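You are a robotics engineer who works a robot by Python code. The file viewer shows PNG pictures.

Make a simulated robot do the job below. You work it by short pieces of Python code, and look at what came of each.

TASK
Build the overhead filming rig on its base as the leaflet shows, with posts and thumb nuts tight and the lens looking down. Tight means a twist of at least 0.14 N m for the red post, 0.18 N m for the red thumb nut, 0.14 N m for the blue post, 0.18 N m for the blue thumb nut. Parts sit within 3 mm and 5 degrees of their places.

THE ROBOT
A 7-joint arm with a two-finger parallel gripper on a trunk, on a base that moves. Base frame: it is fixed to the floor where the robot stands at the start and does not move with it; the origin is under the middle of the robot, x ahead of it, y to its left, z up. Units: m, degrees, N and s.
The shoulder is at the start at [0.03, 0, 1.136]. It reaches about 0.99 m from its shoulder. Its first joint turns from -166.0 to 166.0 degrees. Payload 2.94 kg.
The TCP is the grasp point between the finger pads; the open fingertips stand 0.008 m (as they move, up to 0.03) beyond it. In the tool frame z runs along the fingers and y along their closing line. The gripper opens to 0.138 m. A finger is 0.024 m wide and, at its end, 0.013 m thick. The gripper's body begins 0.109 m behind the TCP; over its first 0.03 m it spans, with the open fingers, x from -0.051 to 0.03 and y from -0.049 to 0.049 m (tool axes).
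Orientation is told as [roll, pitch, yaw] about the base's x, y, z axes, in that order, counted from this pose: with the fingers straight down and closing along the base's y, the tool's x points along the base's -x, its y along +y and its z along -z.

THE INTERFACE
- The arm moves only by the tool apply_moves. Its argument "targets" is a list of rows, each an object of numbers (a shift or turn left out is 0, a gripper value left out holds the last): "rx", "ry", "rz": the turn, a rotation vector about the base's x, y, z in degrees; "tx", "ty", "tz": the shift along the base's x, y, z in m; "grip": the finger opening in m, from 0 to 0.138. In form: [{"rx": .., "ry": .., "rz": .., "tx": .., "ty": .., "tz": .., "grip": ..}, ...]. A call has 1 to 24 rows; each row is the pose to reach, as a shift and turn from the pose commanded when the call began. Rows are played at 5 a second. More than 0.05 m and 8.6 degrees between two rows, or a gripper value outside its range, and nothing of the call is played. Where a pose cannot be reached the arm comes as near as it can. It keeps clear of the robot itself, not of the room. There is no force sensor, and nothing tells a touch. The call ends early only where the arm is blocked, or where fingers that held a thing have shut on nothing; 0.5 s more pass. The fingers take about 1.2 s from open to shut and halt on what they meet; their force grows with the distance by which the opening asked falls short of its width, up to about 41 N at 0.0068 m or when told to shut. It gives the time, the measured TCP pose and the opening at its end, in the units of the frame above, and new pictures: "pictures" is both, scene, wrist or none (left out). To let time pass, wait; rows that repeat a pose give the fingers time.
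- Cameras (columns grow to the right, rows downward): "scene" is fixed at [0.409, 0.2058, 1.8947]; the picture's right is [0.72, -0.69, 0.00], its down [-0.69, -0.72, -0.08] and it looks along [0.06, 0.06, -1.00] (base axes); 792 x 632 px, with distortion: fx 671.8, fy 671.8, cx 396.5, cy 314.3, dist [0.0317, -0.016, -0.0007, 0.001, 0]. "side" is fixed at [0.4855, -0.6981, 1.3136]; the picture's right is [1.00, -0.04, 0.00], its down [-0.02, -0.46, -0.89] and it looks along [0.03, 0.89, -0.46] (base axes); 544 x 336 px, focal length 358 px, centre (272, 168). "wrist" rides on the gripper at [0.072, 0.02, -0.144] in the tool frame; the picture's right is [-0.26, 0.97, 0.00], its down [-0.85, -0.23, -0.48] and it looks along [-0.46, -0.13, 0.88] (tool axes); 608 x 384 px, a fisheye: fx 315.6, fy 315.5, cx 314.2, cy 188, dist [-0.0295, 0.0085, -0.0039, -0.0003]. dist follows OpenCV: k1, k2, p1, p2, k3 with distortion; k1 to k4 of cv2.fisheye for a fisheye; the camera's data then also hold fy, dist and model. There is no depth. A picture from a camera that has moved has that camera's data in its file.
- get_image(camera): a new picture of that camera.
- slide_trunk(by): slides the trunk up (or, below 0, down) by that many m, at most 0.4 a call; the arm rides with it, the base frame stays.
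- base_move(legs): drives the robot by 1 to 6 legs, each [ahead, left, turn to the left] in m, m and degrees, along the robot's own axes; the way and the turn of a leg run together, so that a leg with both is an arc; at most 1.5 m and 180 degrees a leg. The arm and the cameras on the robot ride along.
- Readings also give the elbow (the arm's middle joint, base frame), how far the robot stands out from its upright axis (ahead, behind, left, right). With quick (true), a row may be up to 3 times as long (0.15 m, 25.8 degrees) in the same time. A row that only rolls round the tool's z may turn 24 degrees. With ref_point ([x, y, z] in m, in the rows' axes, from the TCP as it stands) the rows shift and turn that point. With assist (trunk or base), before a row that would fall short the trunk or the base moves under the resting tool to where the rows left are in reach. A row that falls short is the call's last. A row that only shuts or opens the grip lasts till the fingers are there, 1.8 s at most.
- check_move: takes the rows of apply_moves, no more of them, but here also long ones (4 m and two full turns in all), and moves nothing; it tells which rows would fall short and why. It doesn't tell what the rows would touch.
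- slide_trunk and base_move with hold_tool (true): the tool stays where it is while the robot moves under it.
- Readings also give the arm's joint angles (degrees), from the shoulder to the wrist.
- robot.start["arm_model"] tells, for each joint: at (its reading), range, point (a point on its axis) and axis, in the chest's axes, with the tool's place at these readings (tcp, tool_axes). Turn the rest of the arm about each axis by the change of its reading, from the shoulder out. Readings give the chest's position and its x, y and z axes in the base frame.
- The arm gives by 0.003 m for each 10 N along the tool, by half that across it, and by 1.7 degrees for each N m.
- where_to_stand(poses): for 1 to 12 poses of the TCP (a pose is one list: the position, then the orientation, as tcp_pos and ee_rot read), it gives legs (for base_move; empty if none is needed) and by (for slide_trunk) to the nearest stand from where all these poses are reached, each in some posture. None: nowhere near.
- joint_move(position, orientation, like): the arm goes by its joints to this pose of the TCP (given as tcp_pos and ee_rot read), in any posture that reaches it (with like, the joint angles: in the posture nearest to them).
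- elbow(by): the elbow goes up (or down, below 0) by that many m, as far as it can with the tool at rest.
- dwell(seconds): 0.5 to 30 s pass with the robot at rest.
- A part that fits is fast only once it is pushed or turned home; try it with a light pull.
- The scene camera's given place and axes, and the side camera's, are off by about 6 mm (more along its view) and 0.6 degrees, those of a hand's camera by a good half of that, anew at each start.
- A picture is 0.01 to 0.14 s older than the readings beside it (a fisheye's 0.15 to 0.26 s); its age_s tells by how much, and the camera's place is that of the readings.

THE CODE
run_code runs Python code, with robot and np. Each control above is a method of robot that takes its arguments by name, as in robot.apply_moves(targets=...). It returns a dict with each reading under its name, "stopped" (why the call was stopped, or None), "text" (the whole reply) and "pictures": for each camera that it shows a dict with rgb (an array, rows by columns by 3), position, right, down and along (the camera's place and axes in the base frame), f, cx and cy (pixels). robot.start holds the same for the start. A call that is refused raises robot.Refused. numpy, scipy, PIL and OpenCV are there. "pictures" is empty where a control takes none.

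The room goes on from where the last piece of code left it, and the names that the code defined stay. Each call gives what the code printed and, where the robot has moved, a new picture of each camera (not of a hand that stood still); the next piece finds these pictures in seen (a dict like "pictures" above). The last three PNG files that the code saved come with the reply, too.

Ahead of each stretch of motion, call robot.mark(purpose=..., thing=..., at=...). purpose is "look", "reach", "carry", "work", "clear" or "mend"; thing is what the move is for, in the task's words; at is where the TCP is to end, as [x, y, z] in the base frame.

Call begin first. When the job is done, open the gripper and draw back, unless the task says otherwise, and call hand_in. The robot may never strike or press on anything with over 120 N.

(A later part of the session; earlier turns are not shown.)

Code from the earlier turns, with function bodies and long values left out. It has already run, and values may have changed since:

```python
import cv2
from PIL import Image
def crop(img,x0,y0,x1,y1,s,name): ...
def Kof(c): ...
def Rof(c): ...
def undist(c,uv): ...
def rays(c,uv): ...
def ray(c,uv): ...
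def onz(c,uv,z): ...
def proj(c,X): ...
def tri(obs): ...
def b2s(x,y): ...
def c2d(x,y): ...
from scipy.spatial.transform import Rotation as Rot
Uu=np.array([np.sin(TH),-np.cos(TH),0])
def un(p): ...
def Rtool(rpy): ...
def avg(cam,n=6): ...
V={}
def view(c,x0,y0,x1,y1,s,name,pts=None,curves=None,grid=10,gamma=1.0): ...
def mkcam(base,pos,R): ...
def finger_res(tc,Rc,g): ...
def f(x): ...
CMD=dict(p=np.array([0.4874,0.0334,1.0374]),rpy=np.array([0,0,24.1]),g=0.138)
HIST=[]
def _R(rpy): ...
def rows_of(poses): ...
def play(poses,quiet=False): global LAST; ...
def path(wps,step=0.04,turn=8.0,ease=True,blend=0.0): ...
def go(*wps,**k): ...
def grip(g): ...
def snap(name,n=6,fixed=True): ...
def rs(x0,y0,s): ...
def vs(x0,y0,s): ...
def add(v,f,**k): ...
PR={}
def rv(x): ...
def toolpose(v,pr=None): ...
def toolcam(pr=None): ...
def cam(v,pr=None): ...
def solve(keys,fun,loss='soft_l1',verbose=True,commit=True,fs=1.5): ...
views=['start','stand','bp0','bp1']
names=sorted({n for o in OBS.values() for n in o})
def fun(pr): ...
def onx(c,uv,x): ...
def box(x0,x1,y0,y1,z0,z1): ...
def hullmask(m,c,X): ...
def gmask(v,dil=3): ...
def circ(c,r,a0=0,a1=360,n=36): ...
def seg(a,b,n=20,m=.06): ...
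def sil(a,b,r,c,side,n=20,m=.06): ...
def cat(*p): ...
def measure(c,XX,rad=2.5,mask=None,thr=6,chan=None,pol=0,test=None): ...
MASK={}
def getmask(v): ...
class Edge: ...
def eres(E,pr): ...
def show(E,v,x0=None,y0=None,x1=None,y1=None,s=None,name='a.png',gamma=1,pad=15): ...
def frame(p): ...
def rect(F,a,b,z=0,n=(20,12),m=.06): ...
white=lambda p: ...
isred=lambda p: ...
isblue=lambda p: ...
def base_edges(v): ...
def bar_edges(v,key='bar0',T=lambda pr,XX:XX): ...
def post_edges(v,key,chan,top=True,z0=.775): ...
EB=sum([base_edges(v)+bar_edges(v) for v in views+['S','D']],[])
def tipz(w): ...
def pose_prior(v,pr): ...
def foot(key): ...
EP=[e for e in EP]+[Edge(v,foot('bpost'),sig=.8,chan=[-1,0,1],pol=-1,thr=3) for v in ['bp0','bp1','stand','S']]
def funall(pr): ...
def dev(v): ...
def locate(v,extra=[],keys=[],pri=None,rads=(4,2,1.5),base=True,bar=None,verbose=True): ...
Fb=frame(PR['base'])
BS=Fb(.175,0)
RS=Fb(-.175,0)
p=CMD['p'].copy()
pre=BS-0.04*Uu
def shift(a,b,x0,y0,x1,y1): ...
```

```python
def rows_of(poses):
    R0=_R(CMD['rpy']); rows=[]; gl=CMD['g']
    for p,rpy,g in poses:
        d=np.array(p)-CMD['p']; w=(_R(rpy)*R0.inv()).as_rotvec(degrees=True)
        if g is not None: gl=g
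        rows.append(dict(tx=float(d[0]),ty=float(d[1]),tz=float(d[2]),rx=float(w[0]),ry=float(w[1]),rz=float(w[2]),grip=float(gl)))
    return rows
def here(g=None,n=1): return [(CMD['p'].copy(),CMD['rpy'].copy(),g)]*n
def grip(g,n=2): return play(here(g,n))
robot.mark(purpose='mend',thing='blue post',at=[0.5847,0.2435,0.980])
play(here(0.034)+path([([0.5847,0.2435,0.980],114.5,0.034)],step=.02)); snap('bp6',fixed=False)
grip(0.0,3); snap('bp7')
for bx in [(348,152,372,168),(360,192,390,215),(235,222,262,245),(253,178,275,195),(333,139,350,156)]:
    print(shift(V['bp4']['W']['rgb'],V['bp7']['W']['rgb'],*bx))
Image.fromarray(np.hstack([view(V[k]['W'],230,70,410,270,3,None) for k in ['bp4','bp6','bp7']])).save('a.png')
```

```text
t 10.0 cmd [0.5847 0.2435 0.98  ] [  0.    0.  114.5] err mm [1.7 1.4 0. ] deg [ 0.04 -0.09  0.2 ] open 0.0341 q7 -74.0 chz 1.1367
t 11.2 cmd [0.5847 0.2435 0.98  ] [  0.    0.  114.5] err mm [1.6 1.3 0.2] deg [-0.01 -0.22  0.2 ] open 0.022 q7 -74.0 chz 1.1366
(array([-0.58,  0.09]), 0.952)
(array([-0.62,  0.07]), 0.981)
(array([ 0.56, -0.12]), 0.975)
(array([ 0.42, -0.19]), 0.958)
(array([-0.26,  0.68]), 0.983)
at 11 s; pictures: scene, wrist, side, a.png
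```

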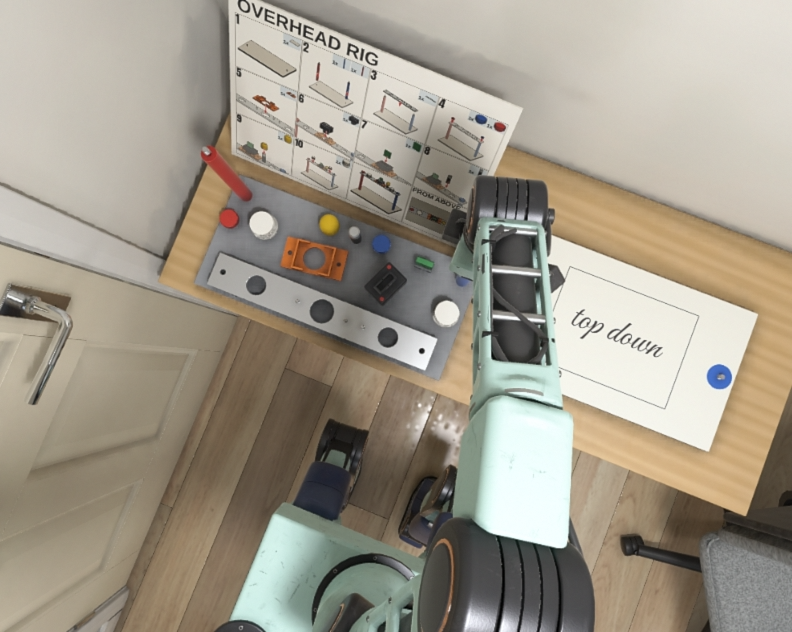

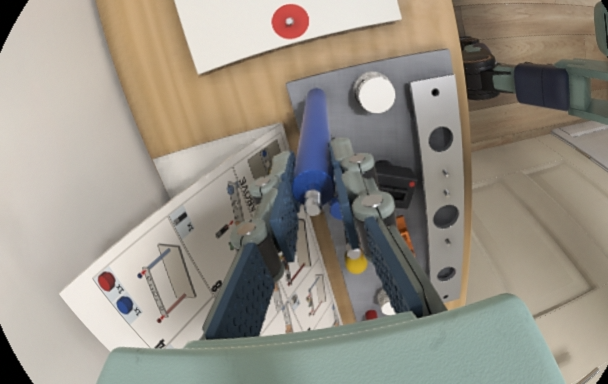

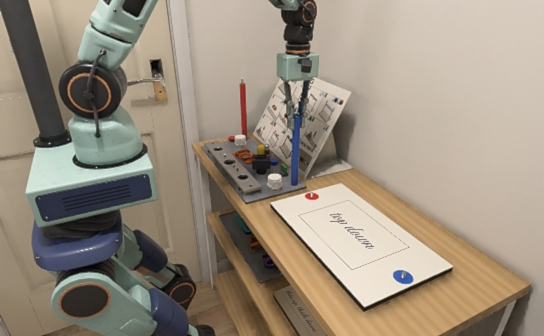

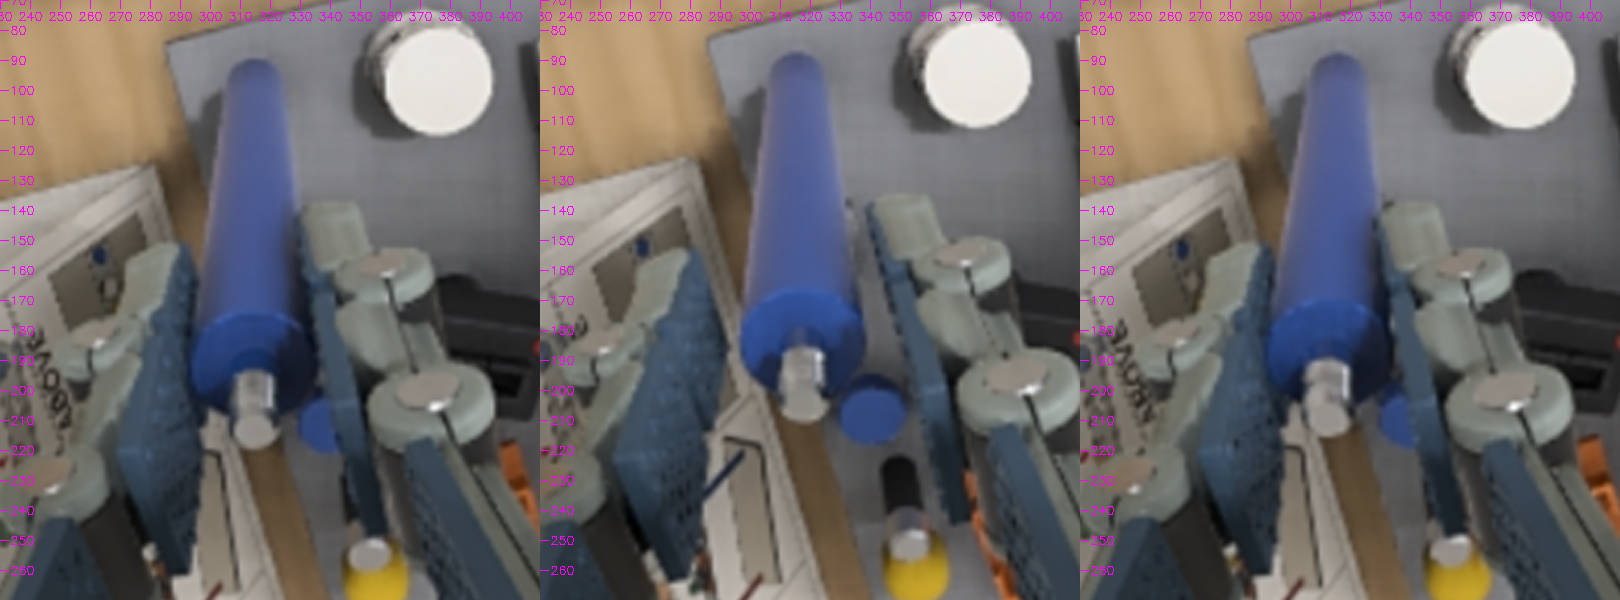

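```python
robot.mark(purpose='carry',thing='blue post',at=[float(BS[0]),float(BS[1]),0.995])
p=CMD['p'].copy()
play(path([(p+[0,0,.012],114.5,None)],step=.008)); snap('bp8')
Image.fromarray(np.hstack([view(V[k]['W'],230,70,410,270,3,None) for k in ['bp7','bp8']])).save('a.png')
Image.fromarray(np.hstack([view(V[k]['D'],270,70,325,200,7,None) for k in ['bp7','bp8']])).save('b.png')
```

```text
t 12.0 cmd [0.5847 0.2435 0.992 ] [  0.    0.  114.5] err mm [ 1.3  1.4 -0.3] deg [ 0.08 -0.18  0.2 ] open 0.022 q7 -74.5 chz 1.1366
at 12 s; pictures: scene, wrist, side, a.png, b.png
```

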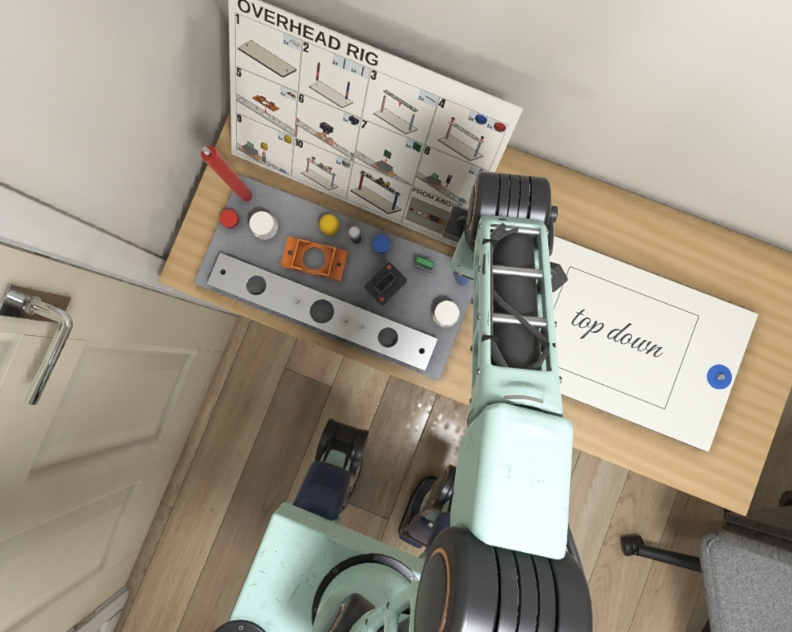

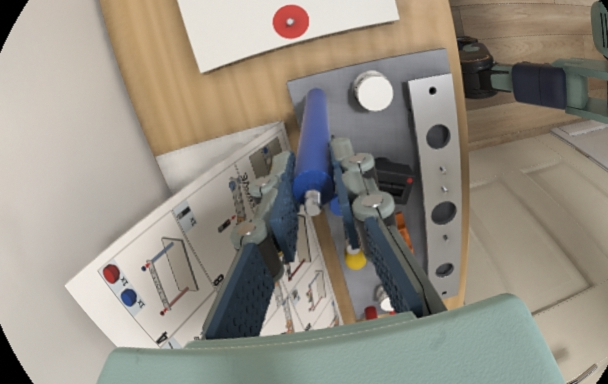

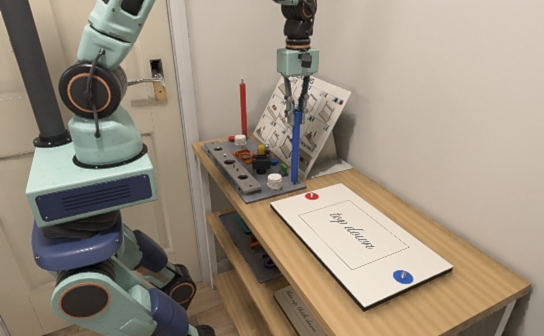

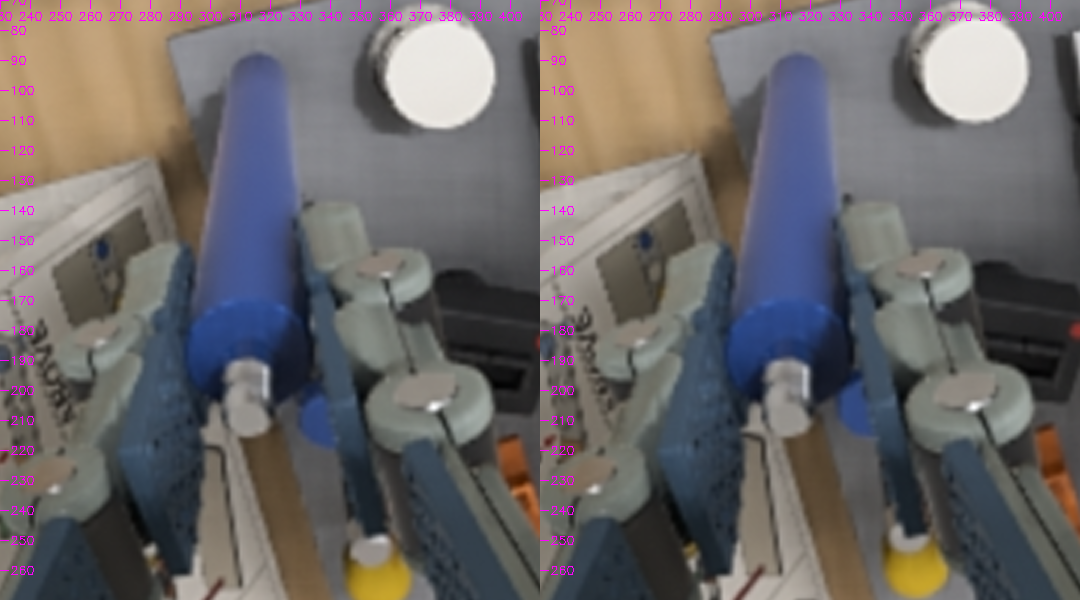

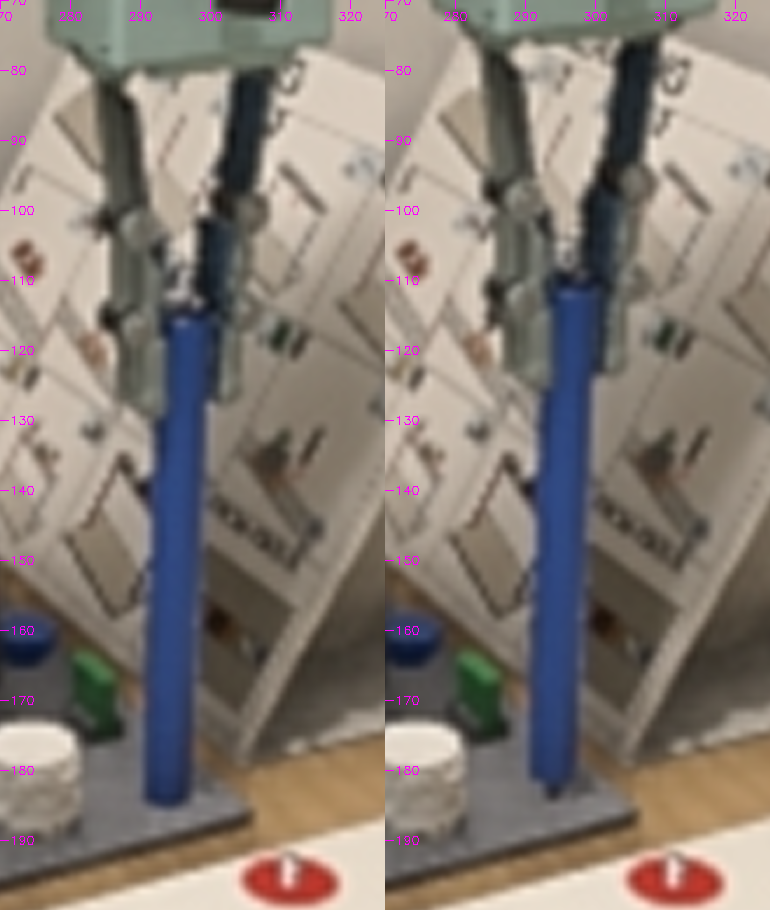

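```python
p=CMD['p'].copy()
pre=BS-0.035*Uu; pre[2]=1.024
ps=path([([p[0],p[1],1.04],114.5,None),(pre,148,None)],blend=0.02)
print(robot.check_move(targets=rows_of(ps))['text'])
play(ps); snap('bs0')
# held post, in the tool frame: top x,y,z ; foot x,y
PR['hp']=np.array([0.002,0,-0.007,0.002,0])
PL=0.220
def heldpost(v,pr,key='hp'):
    p,R=toolpose(v.split(':')[-1],pr); h=pr[key]
    return p+R@h[:3], p+R@np.array([h[3],h[4],h[2]+PL])
def held_edges(v,key='hp',chan=[-1,0,1]):
    def sides(pr,c):
        a,b=heldpost(v,pr,key); a=a+(b-a)*.2; return cat(*[sil(b,a,pr['prad'][0],c,s,n=25,m=.02) for s in (-1,1)])
    def top(pr,c):
        a,b=heldpost(v,pr,key); d=a-c['position']; an=np.degrees(np.arctan2(d[1],d[0])); r=pr['prad'][0]
        return cat(circ(a,r,an-65,an-35,5),circ(a,r,an+35,an+65,5),circ(a,r,an+120,an+240,10))
    def ft(pr,c):
        a,b=heldpost(v,pr,key); d=b-c['position']; an=np.degrees(np.arctan2(d[1],d[0])); return circ(b,pr['prad'][0],an+100,an+260,12)
    if v[0]=='D': return [Edge(v,sides,sig=.6,nomask=True)]
    return [Edge(v,sides,sig=.6,nomask=True),Edge(v,top,sig=.8,nomask=True,thr=3),Edge(v,ft,sig=.5,nomask=True)]
PR['prad']=np.array([.0108])
hpri=lambda pr:np.r_[(pr['hp'][2]+.0073)/.0007,(pr['prad']-.0108)/.0003]
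E=locate('bs0',held_edges('bs0'),['hp','prad'],hpri)
print(heldpost('bs0',PR))
show(E,'bs0',200,0,480,230);view(V['bs0']['D'],340,60,460,310,4,'b.png',pts=proj(cam('D'),heldpost('bs0',PR)))
```

```text
every row is in reach
t 15.2 cmd [ 0.7578 -0.1282  1.024 ] [  0.   0. 148.] err mm [1.3 0.7 2.3] deg [-0.16 -0.25  0.2 ] open 0.022 q7 -150.9 chz 1.1366
v_bs0 [-0.8 -0.5 -1.2  0.4  3.7 -6.7] +- [0.3 0.3 0.5 1.4 1.4 1.2]
hp [ 1.2 -0.8 -7.3  2.3  1.9] +- [0.4 0.2 0.7 0.3 0.2]
prad [10.6] +- [0.1]
rms 0.5133194141956862
dev [0.45 0.21 1.1 ] [-0.14 -0.04 -0.19] n [55, 0, 36, 48, 20, 12]
(array([ 0.7598, -0.1279,  1.0324]), array([ 0.7594, -0.1314,  0.8124]))
at 15 s; pictures: scene, wrist, side, a.png, b.png
```

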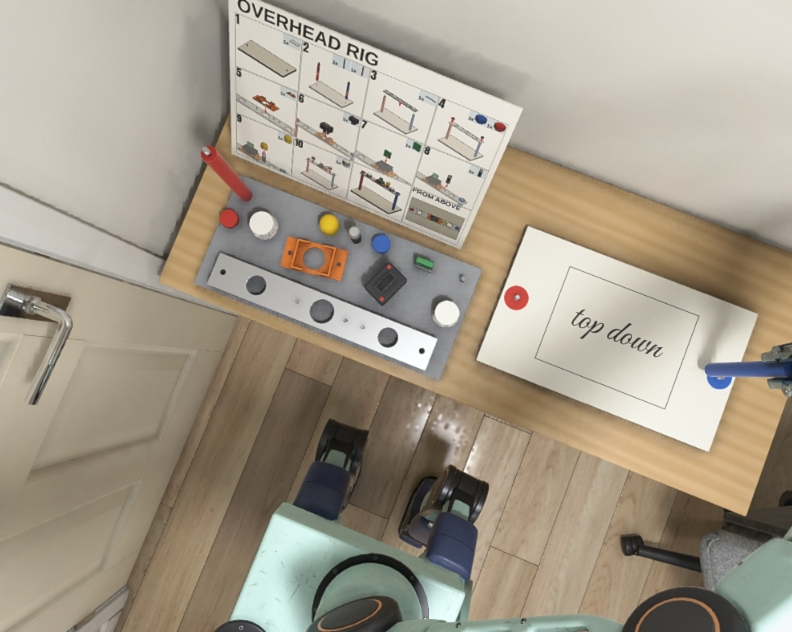

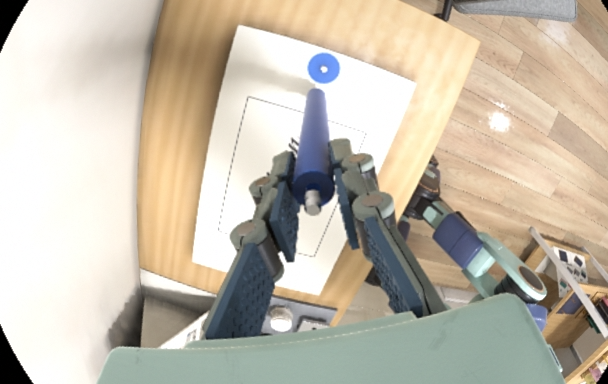

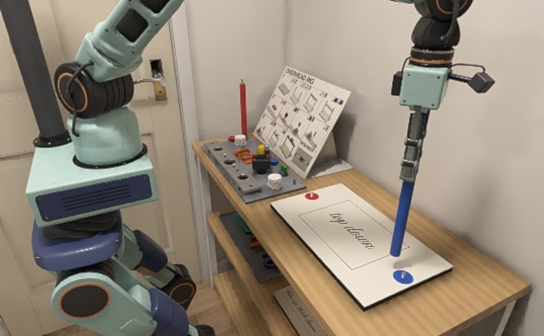

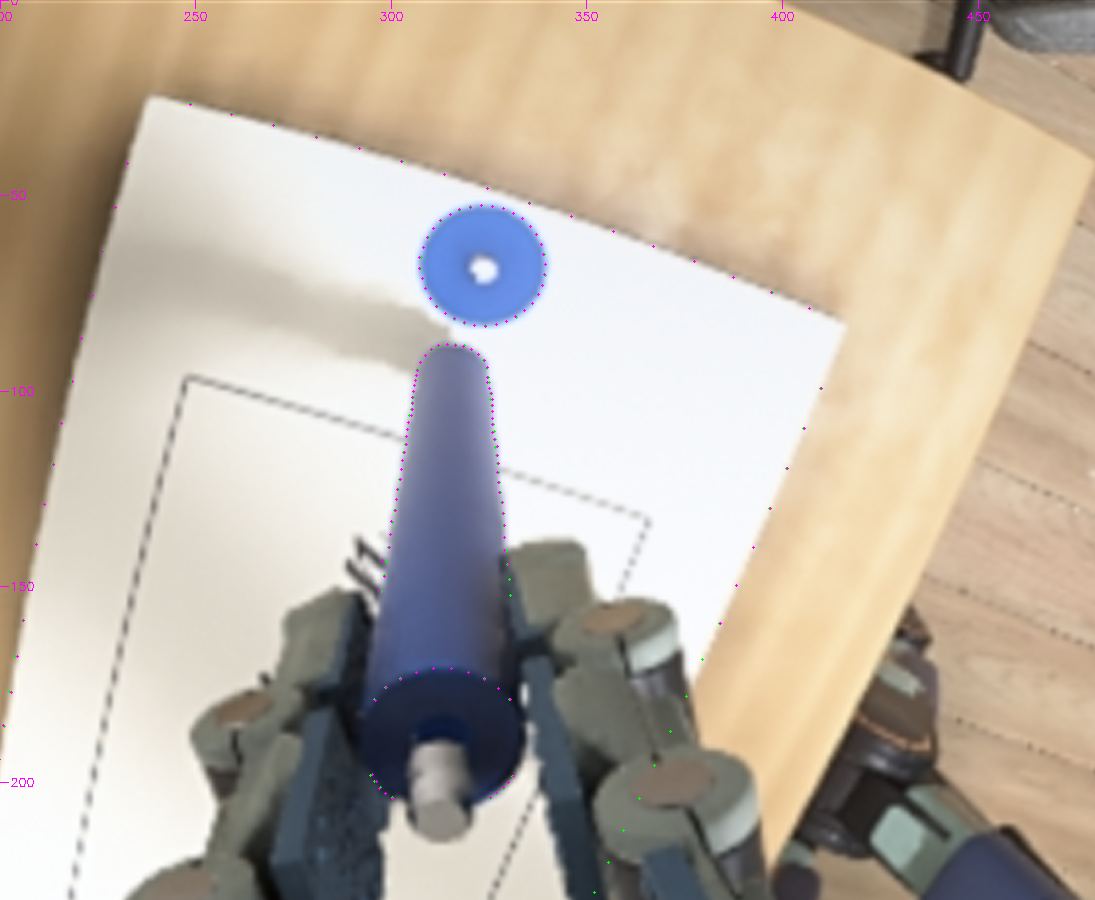

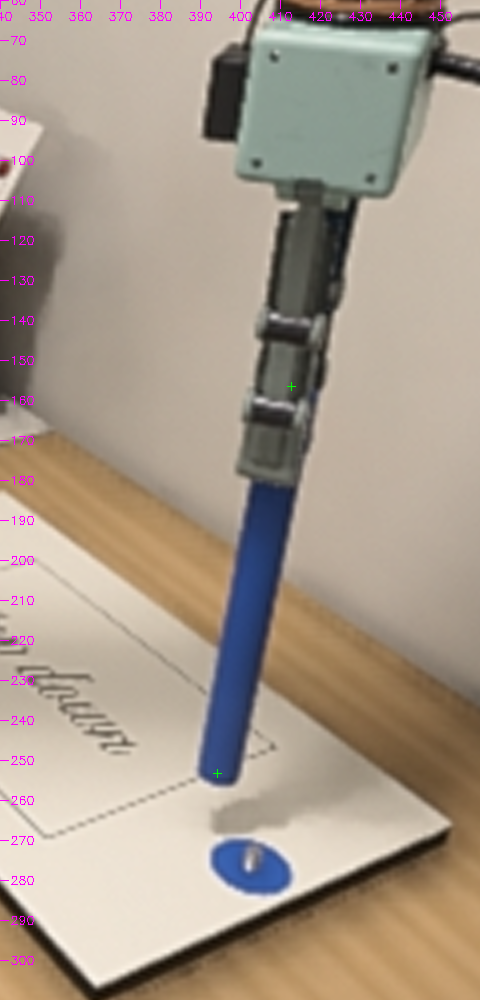

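```python
def held_edges(v,key='hp'):
    def sides(pr,c):
        a,b=heldpost(v,pr,key); a=a+(b-a)*.25; return cat(*[sil(b,a,pr['prad'][0],c,s,n=25,m=.02) for s in (-1,1)])
    def top(pr,c):
        a,b=heldpost(v,pr,key); d=a-c['position']; an=np.degrees(np.arctan2(d[1],d[0])); r=pr['prad'][0]
        return cat(circ(a,r,an-65,an-35,5),circ(a,r,an+35,an+65,5),circ(a,r,an+120,an+240,10))
    def ft(pr,c):
        a,b=heldpost(v,pr,key); d=b-c['position']; an=np.degrees(np.arctan2(d[1],d[0])); return circ(b,pr['prad'][0],an+100,an+260,12)
    if v[:2] in ('D:','S:'): return [Edge(v,sides,sig=1.,nomask=True),Edge(v,ft,sig=1.,nomask=True)]
    return [Edge(v,sides,sig=.6,nomask=True),Edge(v,top,sig=.8,nomask=True,thr=3),Edge(v,ft,sig=.5,nomask=True)]
MASK.clear()
EX=sum([base_edges(v)+bar_edges(v)+post_edges(v,'bpost',None) for v in ['bp2','bp3']],[])+base_edges('bs0')+held_edges('bs0')+held_edges('D:bs0')+held_edges('S:bs0')
xv=['bp2','bp3','bs0']
def funall2(pr): return np.r_[funall(pr),eres(EX,pr),np.concatenate([pose_prior(v,pr) for v in xv]),hpri(pr)]
for e in EB+EP+EX: e.meas(1.5)
_=solve(['he','S','D','fg','base','based','bar0','bard','bpost','tray','off','hp','prad']+['v_'+v for v in views+xv]+['p_'+n for n in names],funall2,verbose=['he','S','D','base','based','bar0','bard','bpost','p_btip','tray','off','p_rtip','hp','prad'])
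for v in views[1:]+xv: print(v,*[x.round(2) for x in dev(v)])
Fb=frame(PR['base']); BS=Fb(.175,0); RS=Fb(-.175,0); print(BS,RS,heldpost('bs0',PR))
a=view(cam('D'),385,260,420,290,20,None,pts=proj(cam('D'),[BS+[0,0,z] for z in (0,.01,.02)]))
b=view(cam('S'),702,362,737,392,20,None,pts=proj(cam('S'),[BS+[0,0,z] for z in (0,.01,.02)]))
Image.fromarray(np.hstack([a,b])).save('a.png')
```

```text
he [ 2.2  0.  -2.1 -0.7 -3.7  0.3] +- [0.4 0.3 0.8 1.2 1.3 1.3]
S [  3.8   4.8 -15.9  -3.   10.5   0.3] +- [1.4 1.3 1.2 1.2 1.3 1.2]
D [ 3.3 -1.2 -1.9 -3.6  4.5  1.4] +- [1.7 1.1 2.3 1.9 1.6 1.6]
base [699.8  -0.6 774.5 429.4] +- [0.4 0.5 0.9 1.2]
based [199.9 119.8 175.1  20. ] +- [0.2 0.1 0.1 0. ]
bar0 [380.7 362.6 787.1 429.3] +- [0.5 0.5 0.9 1.4]
bard [191.   28.  175.1   4.3 116.   16.1  19.5] +- [2.  2.  0.2 0.1 0.2 0.1 0.1]
bpost [585.3 242.5 986.9  10.8] +- [0.3 0.4 0.9 0.1]
tray [766.3] +- [1.2]
off [ 0.8  0.3 -0.3 -0.7 -0.1  1.6] +- [0.4 0.4 0.4 1.2 1.1 1.4]
hp [ 1.6 -0.7 -7.5  2.6  2.6] +- [0.4 0.2 0.6 0.4 0.3]
prad [10.5] +- [0.1]
p_btip [ 585.4  242.5 1003.6] +- [0.4 0.5 1.1]
p_rtip [ 422.7  595.9 1004.9] +- [0.8 1.  1.7]
rms 0.5068639901147459
stand [ 0.83  1.06 -0.69] [-0.22 -0.09  0.23]
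bp0 [-0.11  1.99  0.61] [0.03 0.01 0.04]
bp1 [ 1.24 -0.04 -0.62] [0.05 0.   0.07]
bp2 [ 1.09 -0.58 -0.46] [-0.16  0.18  0.16]
bp3 [ 0.77 -0.31 -0.92] [-0.03 -0.02  0.17]
bs0 [0.9  0.61 1.1 ] [-0.02 -0.08 -0.13]
[ 0.7727 -0.1597  0.7745] [0.6269 0.1586 0.7745] (array([ 0.7604, -0.1279,  1.0326]), array([ 0.7598, -0.1312,  0.8126]))
at 15 s; pictures: a.png
```

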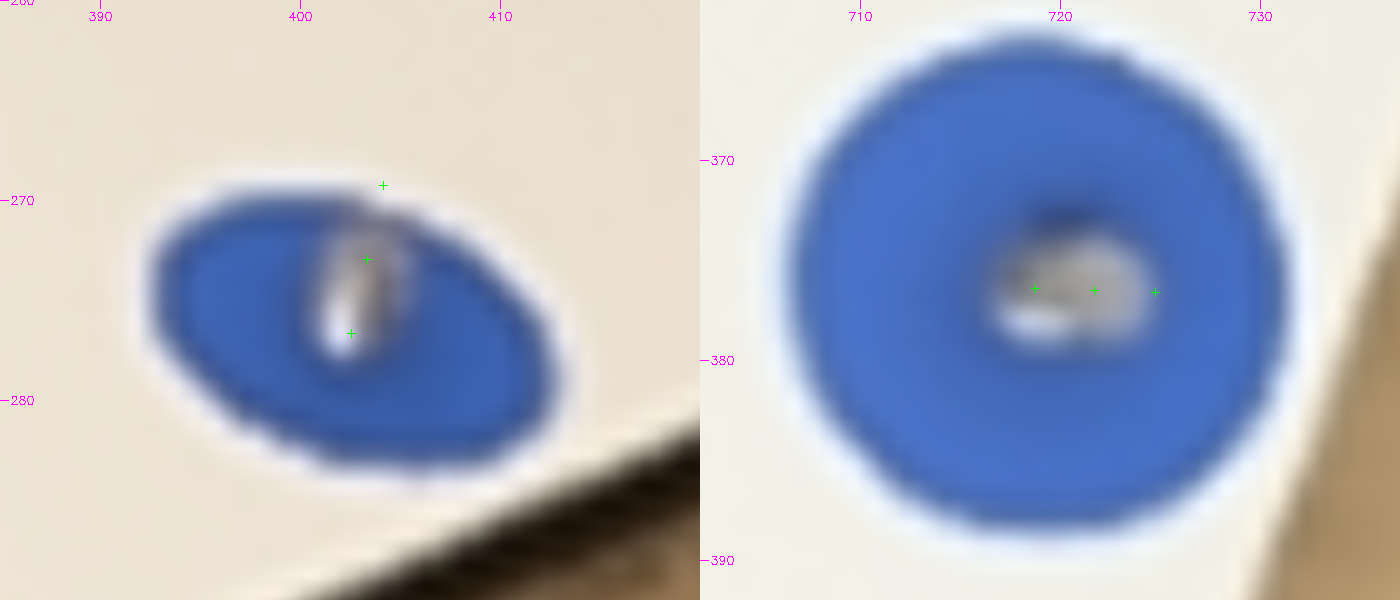

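```python
FL=np.diag([-1,1,-1.])
def post_pose(foot,yaw,key='hp'):
    h=PR[key]; ft=np.array([h[3],h[4],h[2]+PL]); ax=ft-h[:3]; ax/=np.linalg.norm(ax)
    A=rv(np.cross(ax,[0,0,1.])); R=Rtool([0,0,yaw])@A
    rpy=Rot.from_matrix(R@FL).as_euler('xyz',degrees=True); rpy[2]+=360*round((yaw-rpy[2])/360)
    return np.array(foot)-R@ft,rpy
FT=BS+[0,0,.017]-dev('bs0')[0]/1000
p,rpy=post_pose(FT,150)
play(path([(p+[0,0,.004],rpy,None),(p,rpy,None)],step=.02,blend=.003)); snap('bs1')
def postcheck(v,stud):
    h0=PR['hp'].copy()
    E=locate(v,held_edges(v)+held_edges('D:'+v)[:1],['hp'],lambda pr:(pr['hp']-h0)/[.0003,.0003,.0001,.0003,.0003],rads=(2.5,1.5))
    a,b=heldpost(v,PR); print('top-stud',((a-stud)*1000).round(1),'foot-stud',((b-stud)*1000).round(1)); return E,a-stud,b-stud
E,a,b=postcheck('bs1',BS)
show(E,'bs1',270,50,370,130,name='a.png')
A_=view(cam('D:bs1'),380,245,425,290,14,None,pts=proj(cam('D'),[BS+[0,0,z] for z in (0,.012,.017,.04,.06)]))
B_=view(cam('S:bs1'),702,355,757,400,14,None,pts=proj(cam('S'),[BS+[0,0,z] for z in (0,.012,.017,.04,.06)]))
Image.fromarray(np.hstack([A_,B_])).save('b.png')
```

```text
t 16.4 cmd [ 0.77   -0.1599  1.0029] [ -0.8  -0.2 150. ] err mm [-0.7  1.5  1.9] deg [ 0.03 -0.07 -0.  ] open 0.022 q7 -156.0 chz 1.1366
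v_bs1 [ 1.2 -0.4 -1.4  0.6 -3.1  1.3] +- [0.3 0.3 0.5 1.4 1.5 1. ]
hp [ 1.6 -0.8 -7.5  2.7  2.7] +- [0.1 0.1 0.1 0.2 0.1]
rms 0.5716620759774657
dev [0.42 1.15 0.49] [ 0.07 -0.25  0.07] n [56, 0, 27, 48, 19, 12, 50]
top-stud [ -0.5   0.6 236.4] foot-stud [ 0.5  0.6 16.4]
at 16 s; pictures: scene, wrist, side, a.png, b.png
```

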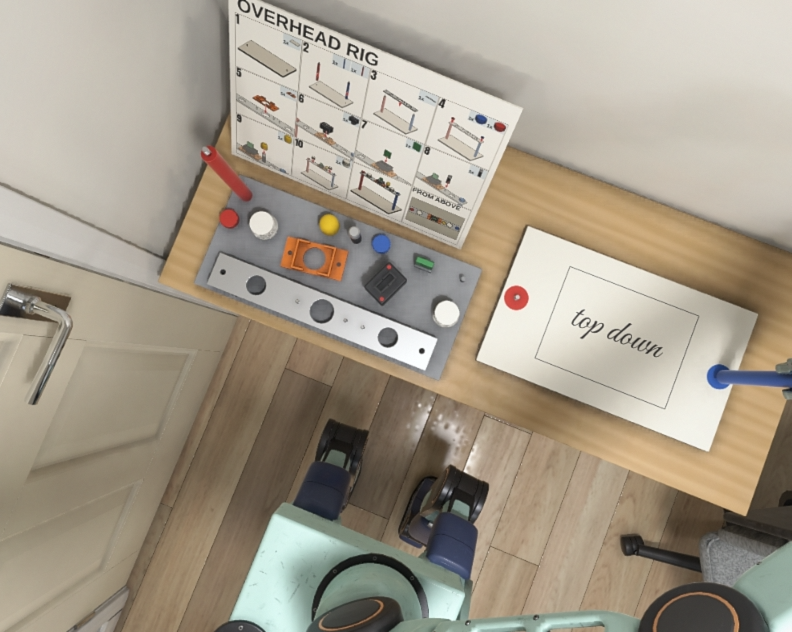

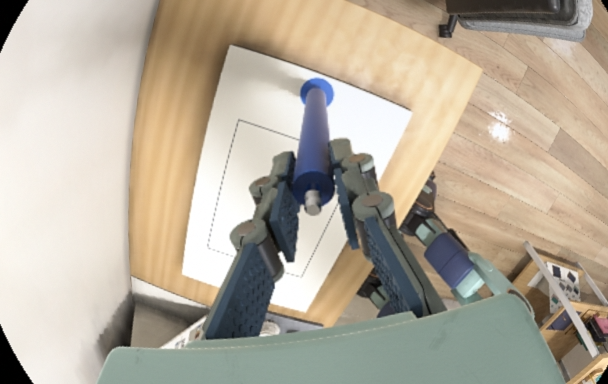

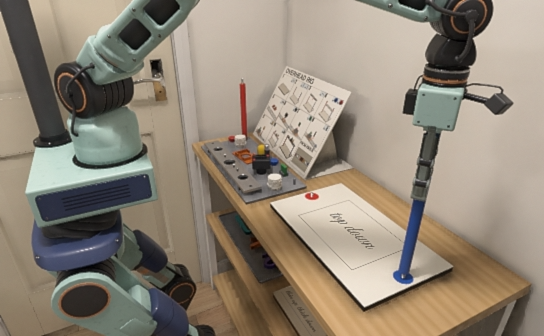

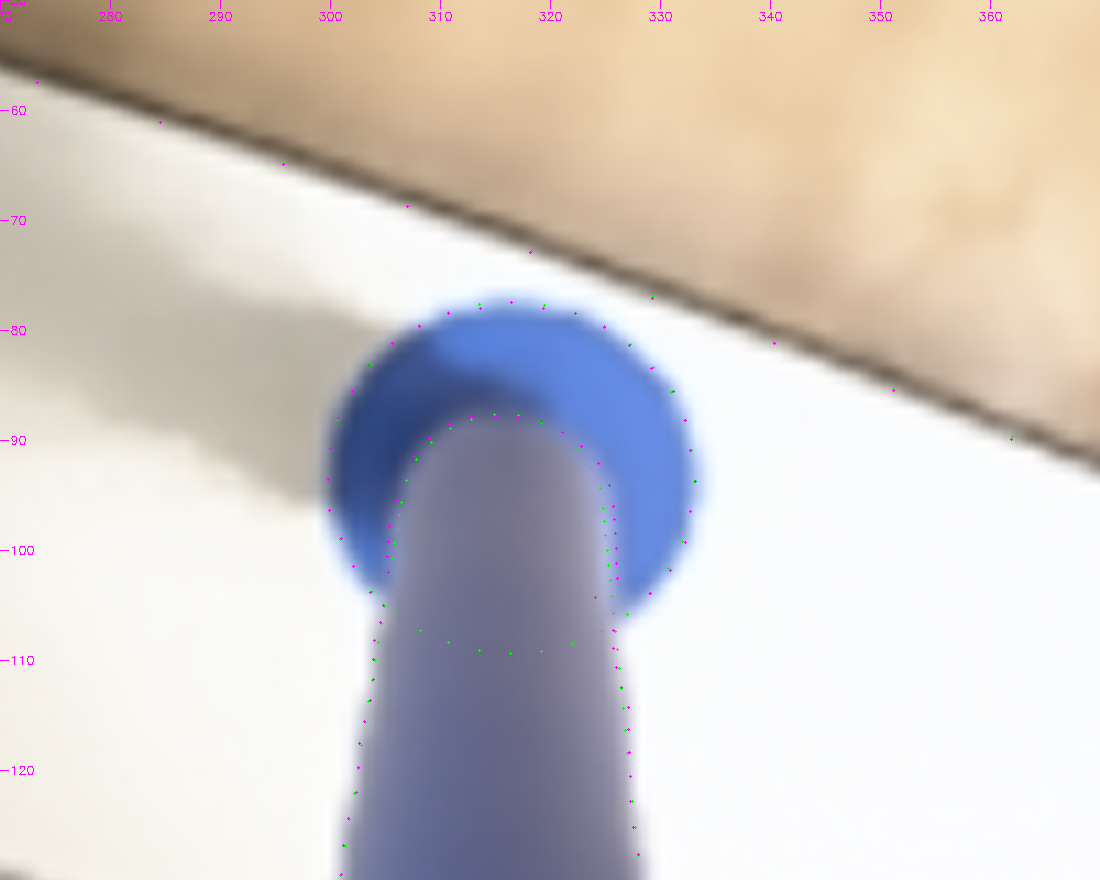

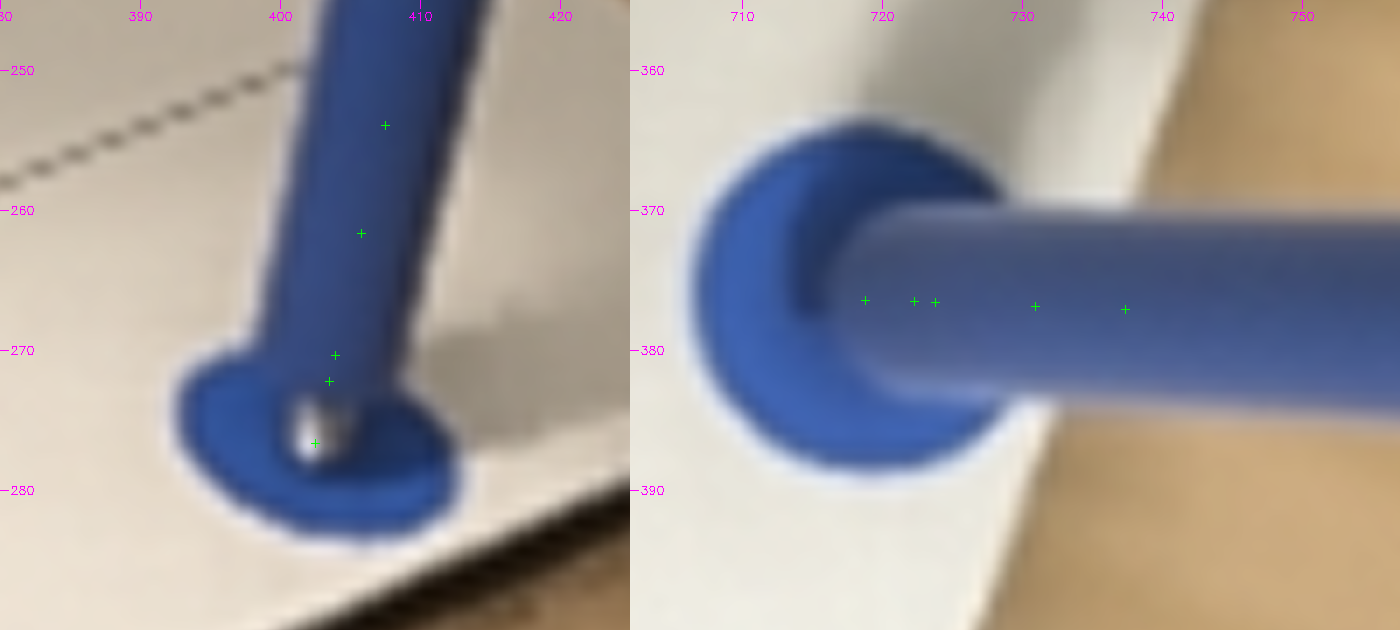

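```python
FT=FT+[-.0004,-.0005,-.0094]
p,rpy=post_pose(FT,150)
play(path([(p,rpy,None)],step=.004)); snap('bs2')
E,a,b=postcheck('bs2',BS)
print(LAST['text'])
def studview(v,st,name='b.png'):
    o=[]
    for k in 'DS':
        u=proj(cam(k),st)[0].round().astype(int)
        o.append(view(cam(k+':'+v),u[0]-22,u[1]-27,u[0]+23,u[1]+18,12,None,pts=proj(cam(k),[st+[0,0,z] for z in (0,.012,.04)])))
    Image.fromarray(np.hstack(o)).save(name)
studview('bs2',BS)
```

```text
t 18.1 cmd [ 0.7696 -0.1605  0.9935] [ -0.9  -0.3 150. ] err mm [0.1 2.1 1.7] deg [-0.04 -0.07 -0.  ] open 0.022 q7 -155.8 chz 1.1366
v_bs2 [ 0.6 -0.7 -1.4  1.3 -0.1  0.7] +- [0.3 0.3 0.4 1.4 1.3 1. ]
hp [ 1.6 -0.8 -7.5  3.7  3.1] +- [0.1 0.1 0.1 0.2 0.2]
rms 0.5711493882219161
dev [0.71 1.39 0.27] [ 0.04 -0.08  0.04] n [56, 0, 27, 48, 19, 11, 49]
top-stud [ -0.6   0.4 226.8] foot-stud [ 0.3 -0.5  6.8]
time: 18.1
tcp_pos: [0.7697, -0.1584, 0.9952]
ee_rot: [-0.9, -0.2, 150.0]
opening: 0.022
joint angles: [52.7, 49.3, 24.5, 63.1, -18.5, 71.1, -155.8]
elbow: [0.4277, -0.117, 1.3485]
joints allow a turn about the tool's z of: [360.0, -20.0]
trunk travel left (down, up): [-0.357, 0.097]
robot x, y, heading: [0.1373, -0.0032, 24.1]
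stands out: [0.568, 0.283, 0.283, 0.495]
chest position: [0.1383, -0.0021, 1.1366]
chest axes: [[0.9124, 0.4092, -0.0004], [-0.4092, 0.9124, 0.0], [0.0003, 0.0001, 1.0]]
at 18 s; pictures: scene, wrist, side, b.png
```

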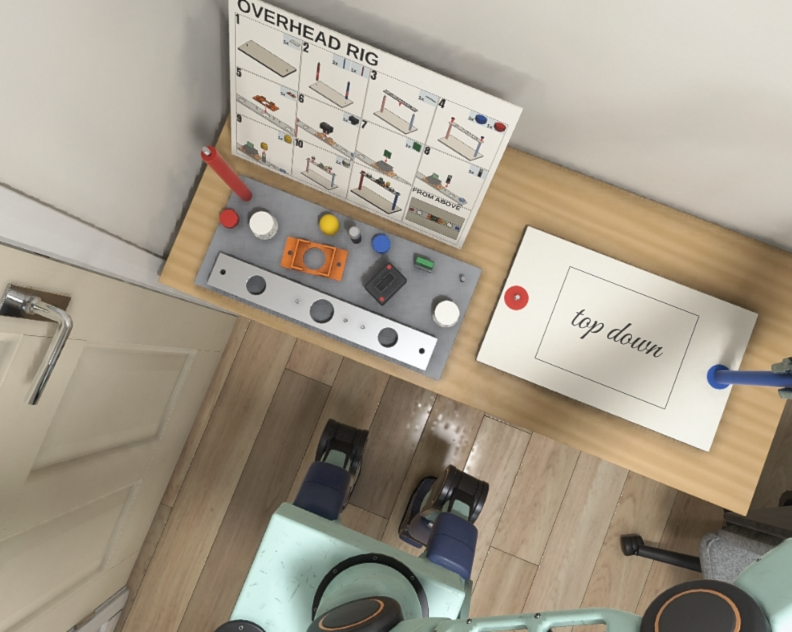

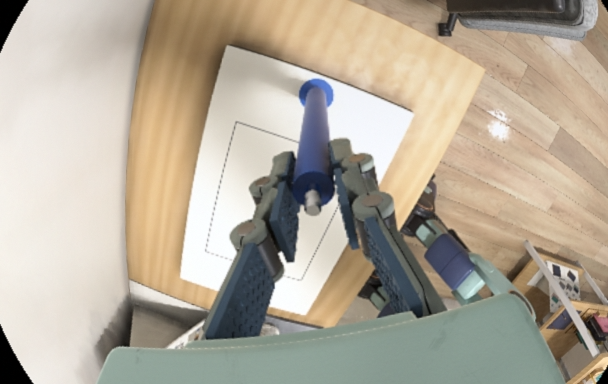

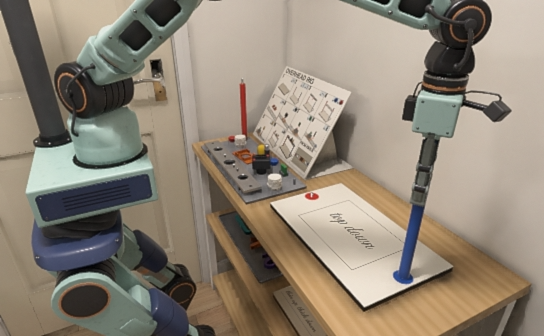

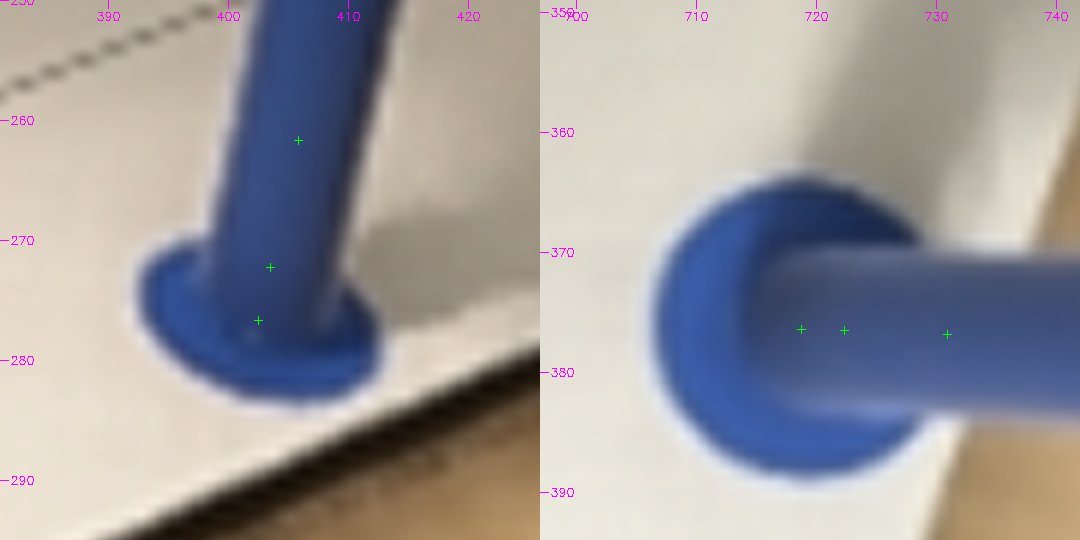

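```python
FT=FT+[0,0,-.0045]
play(path([(CMD['p']+[0,0,-.0045],CMD['rpy'],None)],step=.003)); snap('bs3')
E,a,b=postcheck('bs3',BS)
print(robot.check_move(targets=rows_of([(*post_pose(FT,y),None) for y in np.linspace(150,-180,16)[1:]]))['text'])
```

```text
t 18.6 cmd [ 0.7696 -0.1605  0.989 ] [ -0.9  -0.3 150. ] err mm [0.2 2.1 6.2] deg [-0.04 -0.07 -0.  ] open 0.022 q7 -155.9 chz 1.1368
v_bs3 [ 0.5 -0.7 -1.9  1.8  0.1  0.8] +- [0.3 0.3 0.6 1.5 1.2 1. ]
hp [ 1.6 -0.8 -7.5  3.9  3.2] +- [0.1 0.1 0.1 0.2 0.1]
rms 0.7293601067155695
dev [0.72 1.38 4.3 ] [ 0.06 -0.07  0.05] n [56, 0, 27, 49, 19, 11, 49]
top-stud [ -0.6   0.3 226.3] foot-stud [ 0.4 -0.6  6.3]
would fall short: row 9, 10, 11, 12, 13, 14, 15 (row 9: joint 7 at its end (1 is at the shoulder); short by 0.001 m and 124.0 degrees; another posture of the arm reaches the last pose; with assist the robot looks for a place from which the rows are in reach)
at 19 s; pictures: scene, wrist, side
```

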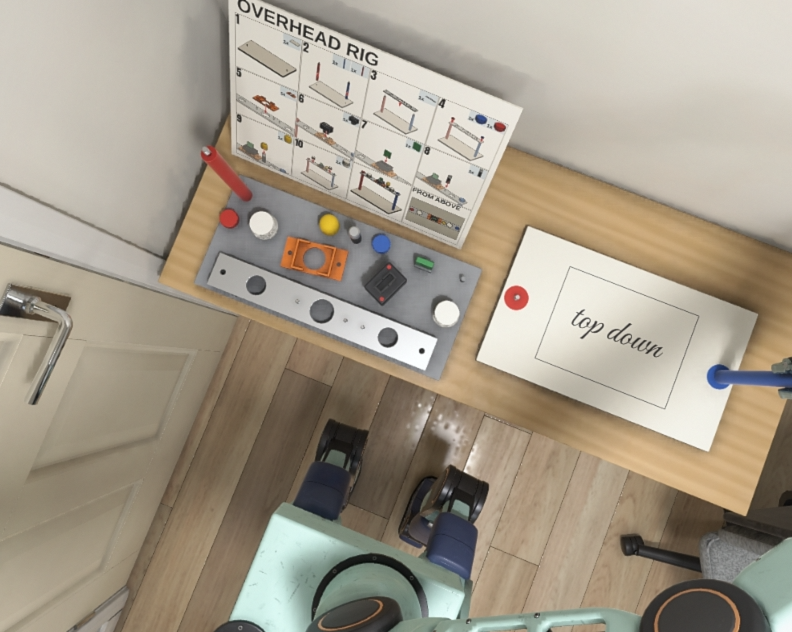

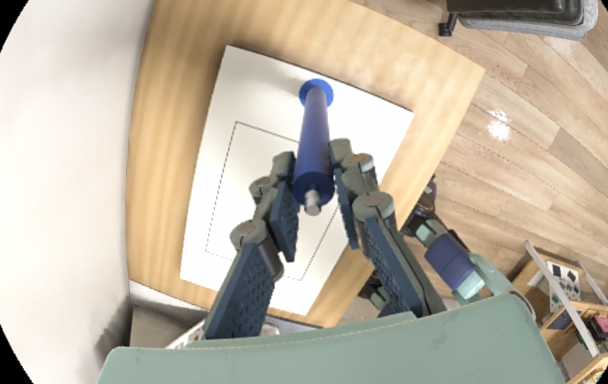

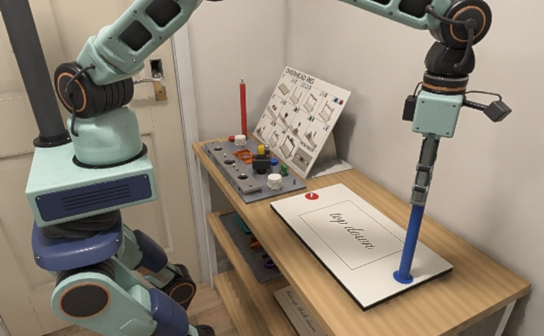

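```python
def rows_of(poses):
    R0=_R(CMD['rpy']); rows=[]; gl=CMD['g']
    for p,rpy,g in poses:
        d=np.array(p)-CMD['p']; w=(_R(rpy)*R0.inv()).as_rotvec(degrees=True)
        dy=rpy[2]-CMD['rpy'][2]
        if abs(dy)>170 and w[2]*dy<0: w=w*(1-360/np.linalg.norm(w))
        if g is not None: gl=g
        rows.append(dict(tx=float(d[0]),ty=float(d[1]),tz=float(d[2]),rx=float(w[0]),ry=float(w[1]),rz=float(w[2]),grip=float(gl)))
    return rows
FT[:2]=BS[:2]-[.0007,.0013]
robot.mark(purpose='work',thing='blue post',at=[float(BS[0]),float(BS[1]),0.988])
def turn_post(y1,dz,per=20):
    global FT
    y0=CMD['rpy'][2]
    for per_ in (per,8.3):
        n=int(np.ceil(abs(y1-y0)/per_)); ts=np.arange(1,n+1)/n
        try:
            r=play([(*post_pose(FT+[0,0,dz*t],y0+(y1-y0)*t),None) for t in ts]); FT=FT+[0,0,dz]; return r
        except robot.Refused as ex: print('refused',ex)
turn_post(40,0.0005); snap('bs4'); V['bs4']['loose']=4
E,a,b=postcheck('bs4',BS)
```

```text
t 20.2 cmd [ 0.7728 -0.1594  0.9895] [-1.1 -0.6 40. ] err mm [1.1 2.5 4.5] deg [ 0.25 -0.05  0.3 ] open 0.022 q7 -55.0 chz 1.1366
v_bs4 [ 0.2 -1.  -0.2 -1.7 -0.6  3.7] +- [0.3 0.4 0.5 1.6 1.6 2.1]
hp [ 1.4 -0.6 -7.5  5.5  3.3] +- [0.1 0.1 0.1 0.2 0.1]
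rms 0.7527709969395268
dev [1.31 1.45 4.26] [ 0.15 -0.08  0.51] n [10, 4, 27, 49, 20, 12, 50]
top-stud [  0.6   0.4 226.8] foot-stud [-0.3 -0.3  6.7]
at 20 s; pictures: scene, wrist, side
```

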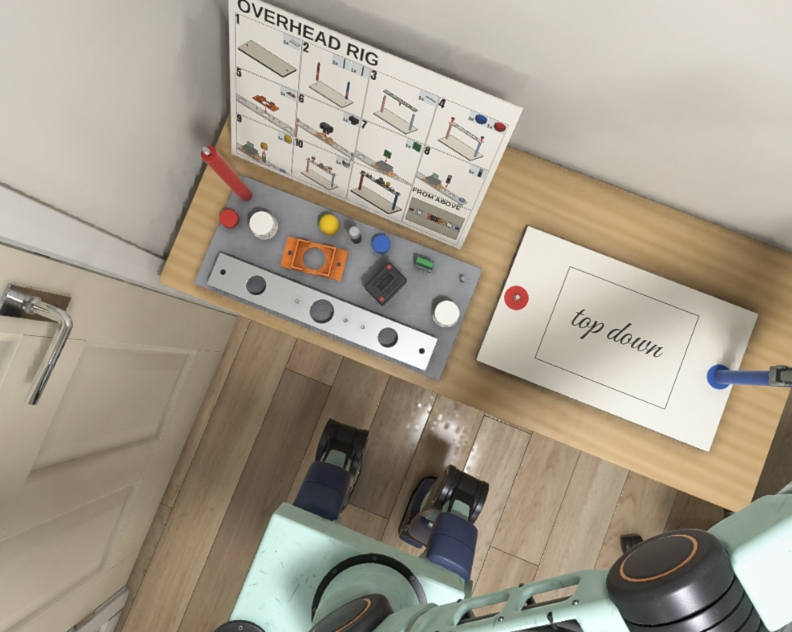

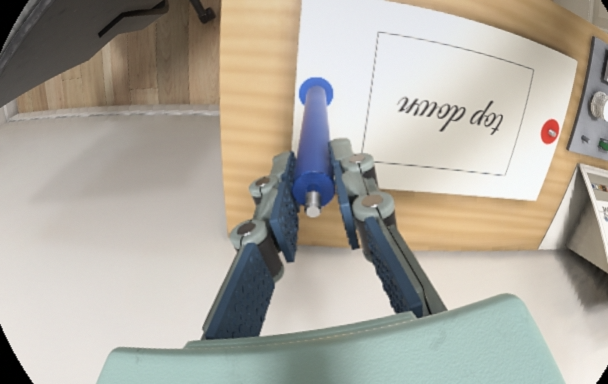

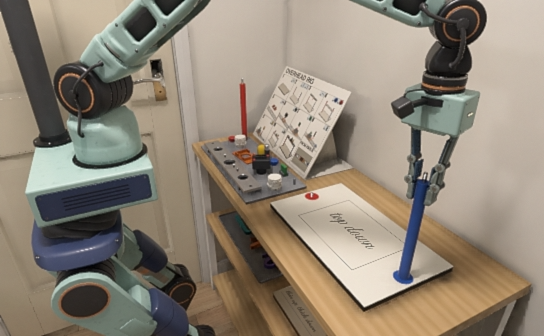

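```python
def postcheck(v,stud,rads=(5,2.5,1.5)):
    h0=PR['hp'].copy()
    locate(v,rads=rads,verbose=False); d0=PR['v_'+v].copy()
    E=base_edges(v)+held_edges(v)+held_edges('D:'+v)[:1]
    for rad in (2.5,1.5):
        for e in E: e.meas(rad)
        solve(['v_'+v,'hp'],lambda pr:np.r_[eres(E,pr),pose_prior(v,pr),(pr['hp']-h0)/[.001,.001,.0001,.002,.002]],verbose=['hp'] if rad<2 else False)
    V[v]['E']=E
    print('dev',*[x.round(2) for x in dev(v)],'n',[int(e.ok.sum()) for e in E])
    a,b=heldpost(v,PR); print('top-stud',((a-stud)*1000).round(1),'foot-stud',((b-stud)*1000).round(1)); return E,a-stud,b-stud
def basemoved(v):
    b0=PR['base'].copy(); E=base_edges('S:'+v)+base_edges('D:'+v)
    for rad in (4,1.5):
        for e in E: e.meas(rad)
        solve(['base'],lambda pr:np.r_[eres(E,pr),(pr['base'][2]-b0[2])/1e-5],verbose=False)
    d=PR['base']-b0; PR['base']=b0; print('base moved mm',(d[:2]*1000).round(2),'deg',np.degrees(d[3]).round(2)); return d
basemoved('bs3');basemoved('bs4')
E,a,b=postcheck('bs4',BS); show(E,'bs4');
```

```text
base moved mm [-0.1   0.01] deg 0.0
base moved mm [-0.06  0.01] deg 0.02
hp [ 1.4 -0.6 -7.5  5.7  3.4] +- [0.2 0.1 0.1 0.2 0.2]
rms 0.6434554950836038
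dev [1.36 1.89 3.41] [ 0.02 -0.13  0.35] n [11, 5, 27, 48, 20, 12, 50]
top-stud [  0.7   0.9 226. ] foot-stud [-0.4 -0.4  5.9]
at 20 s; pictures: a.png
```

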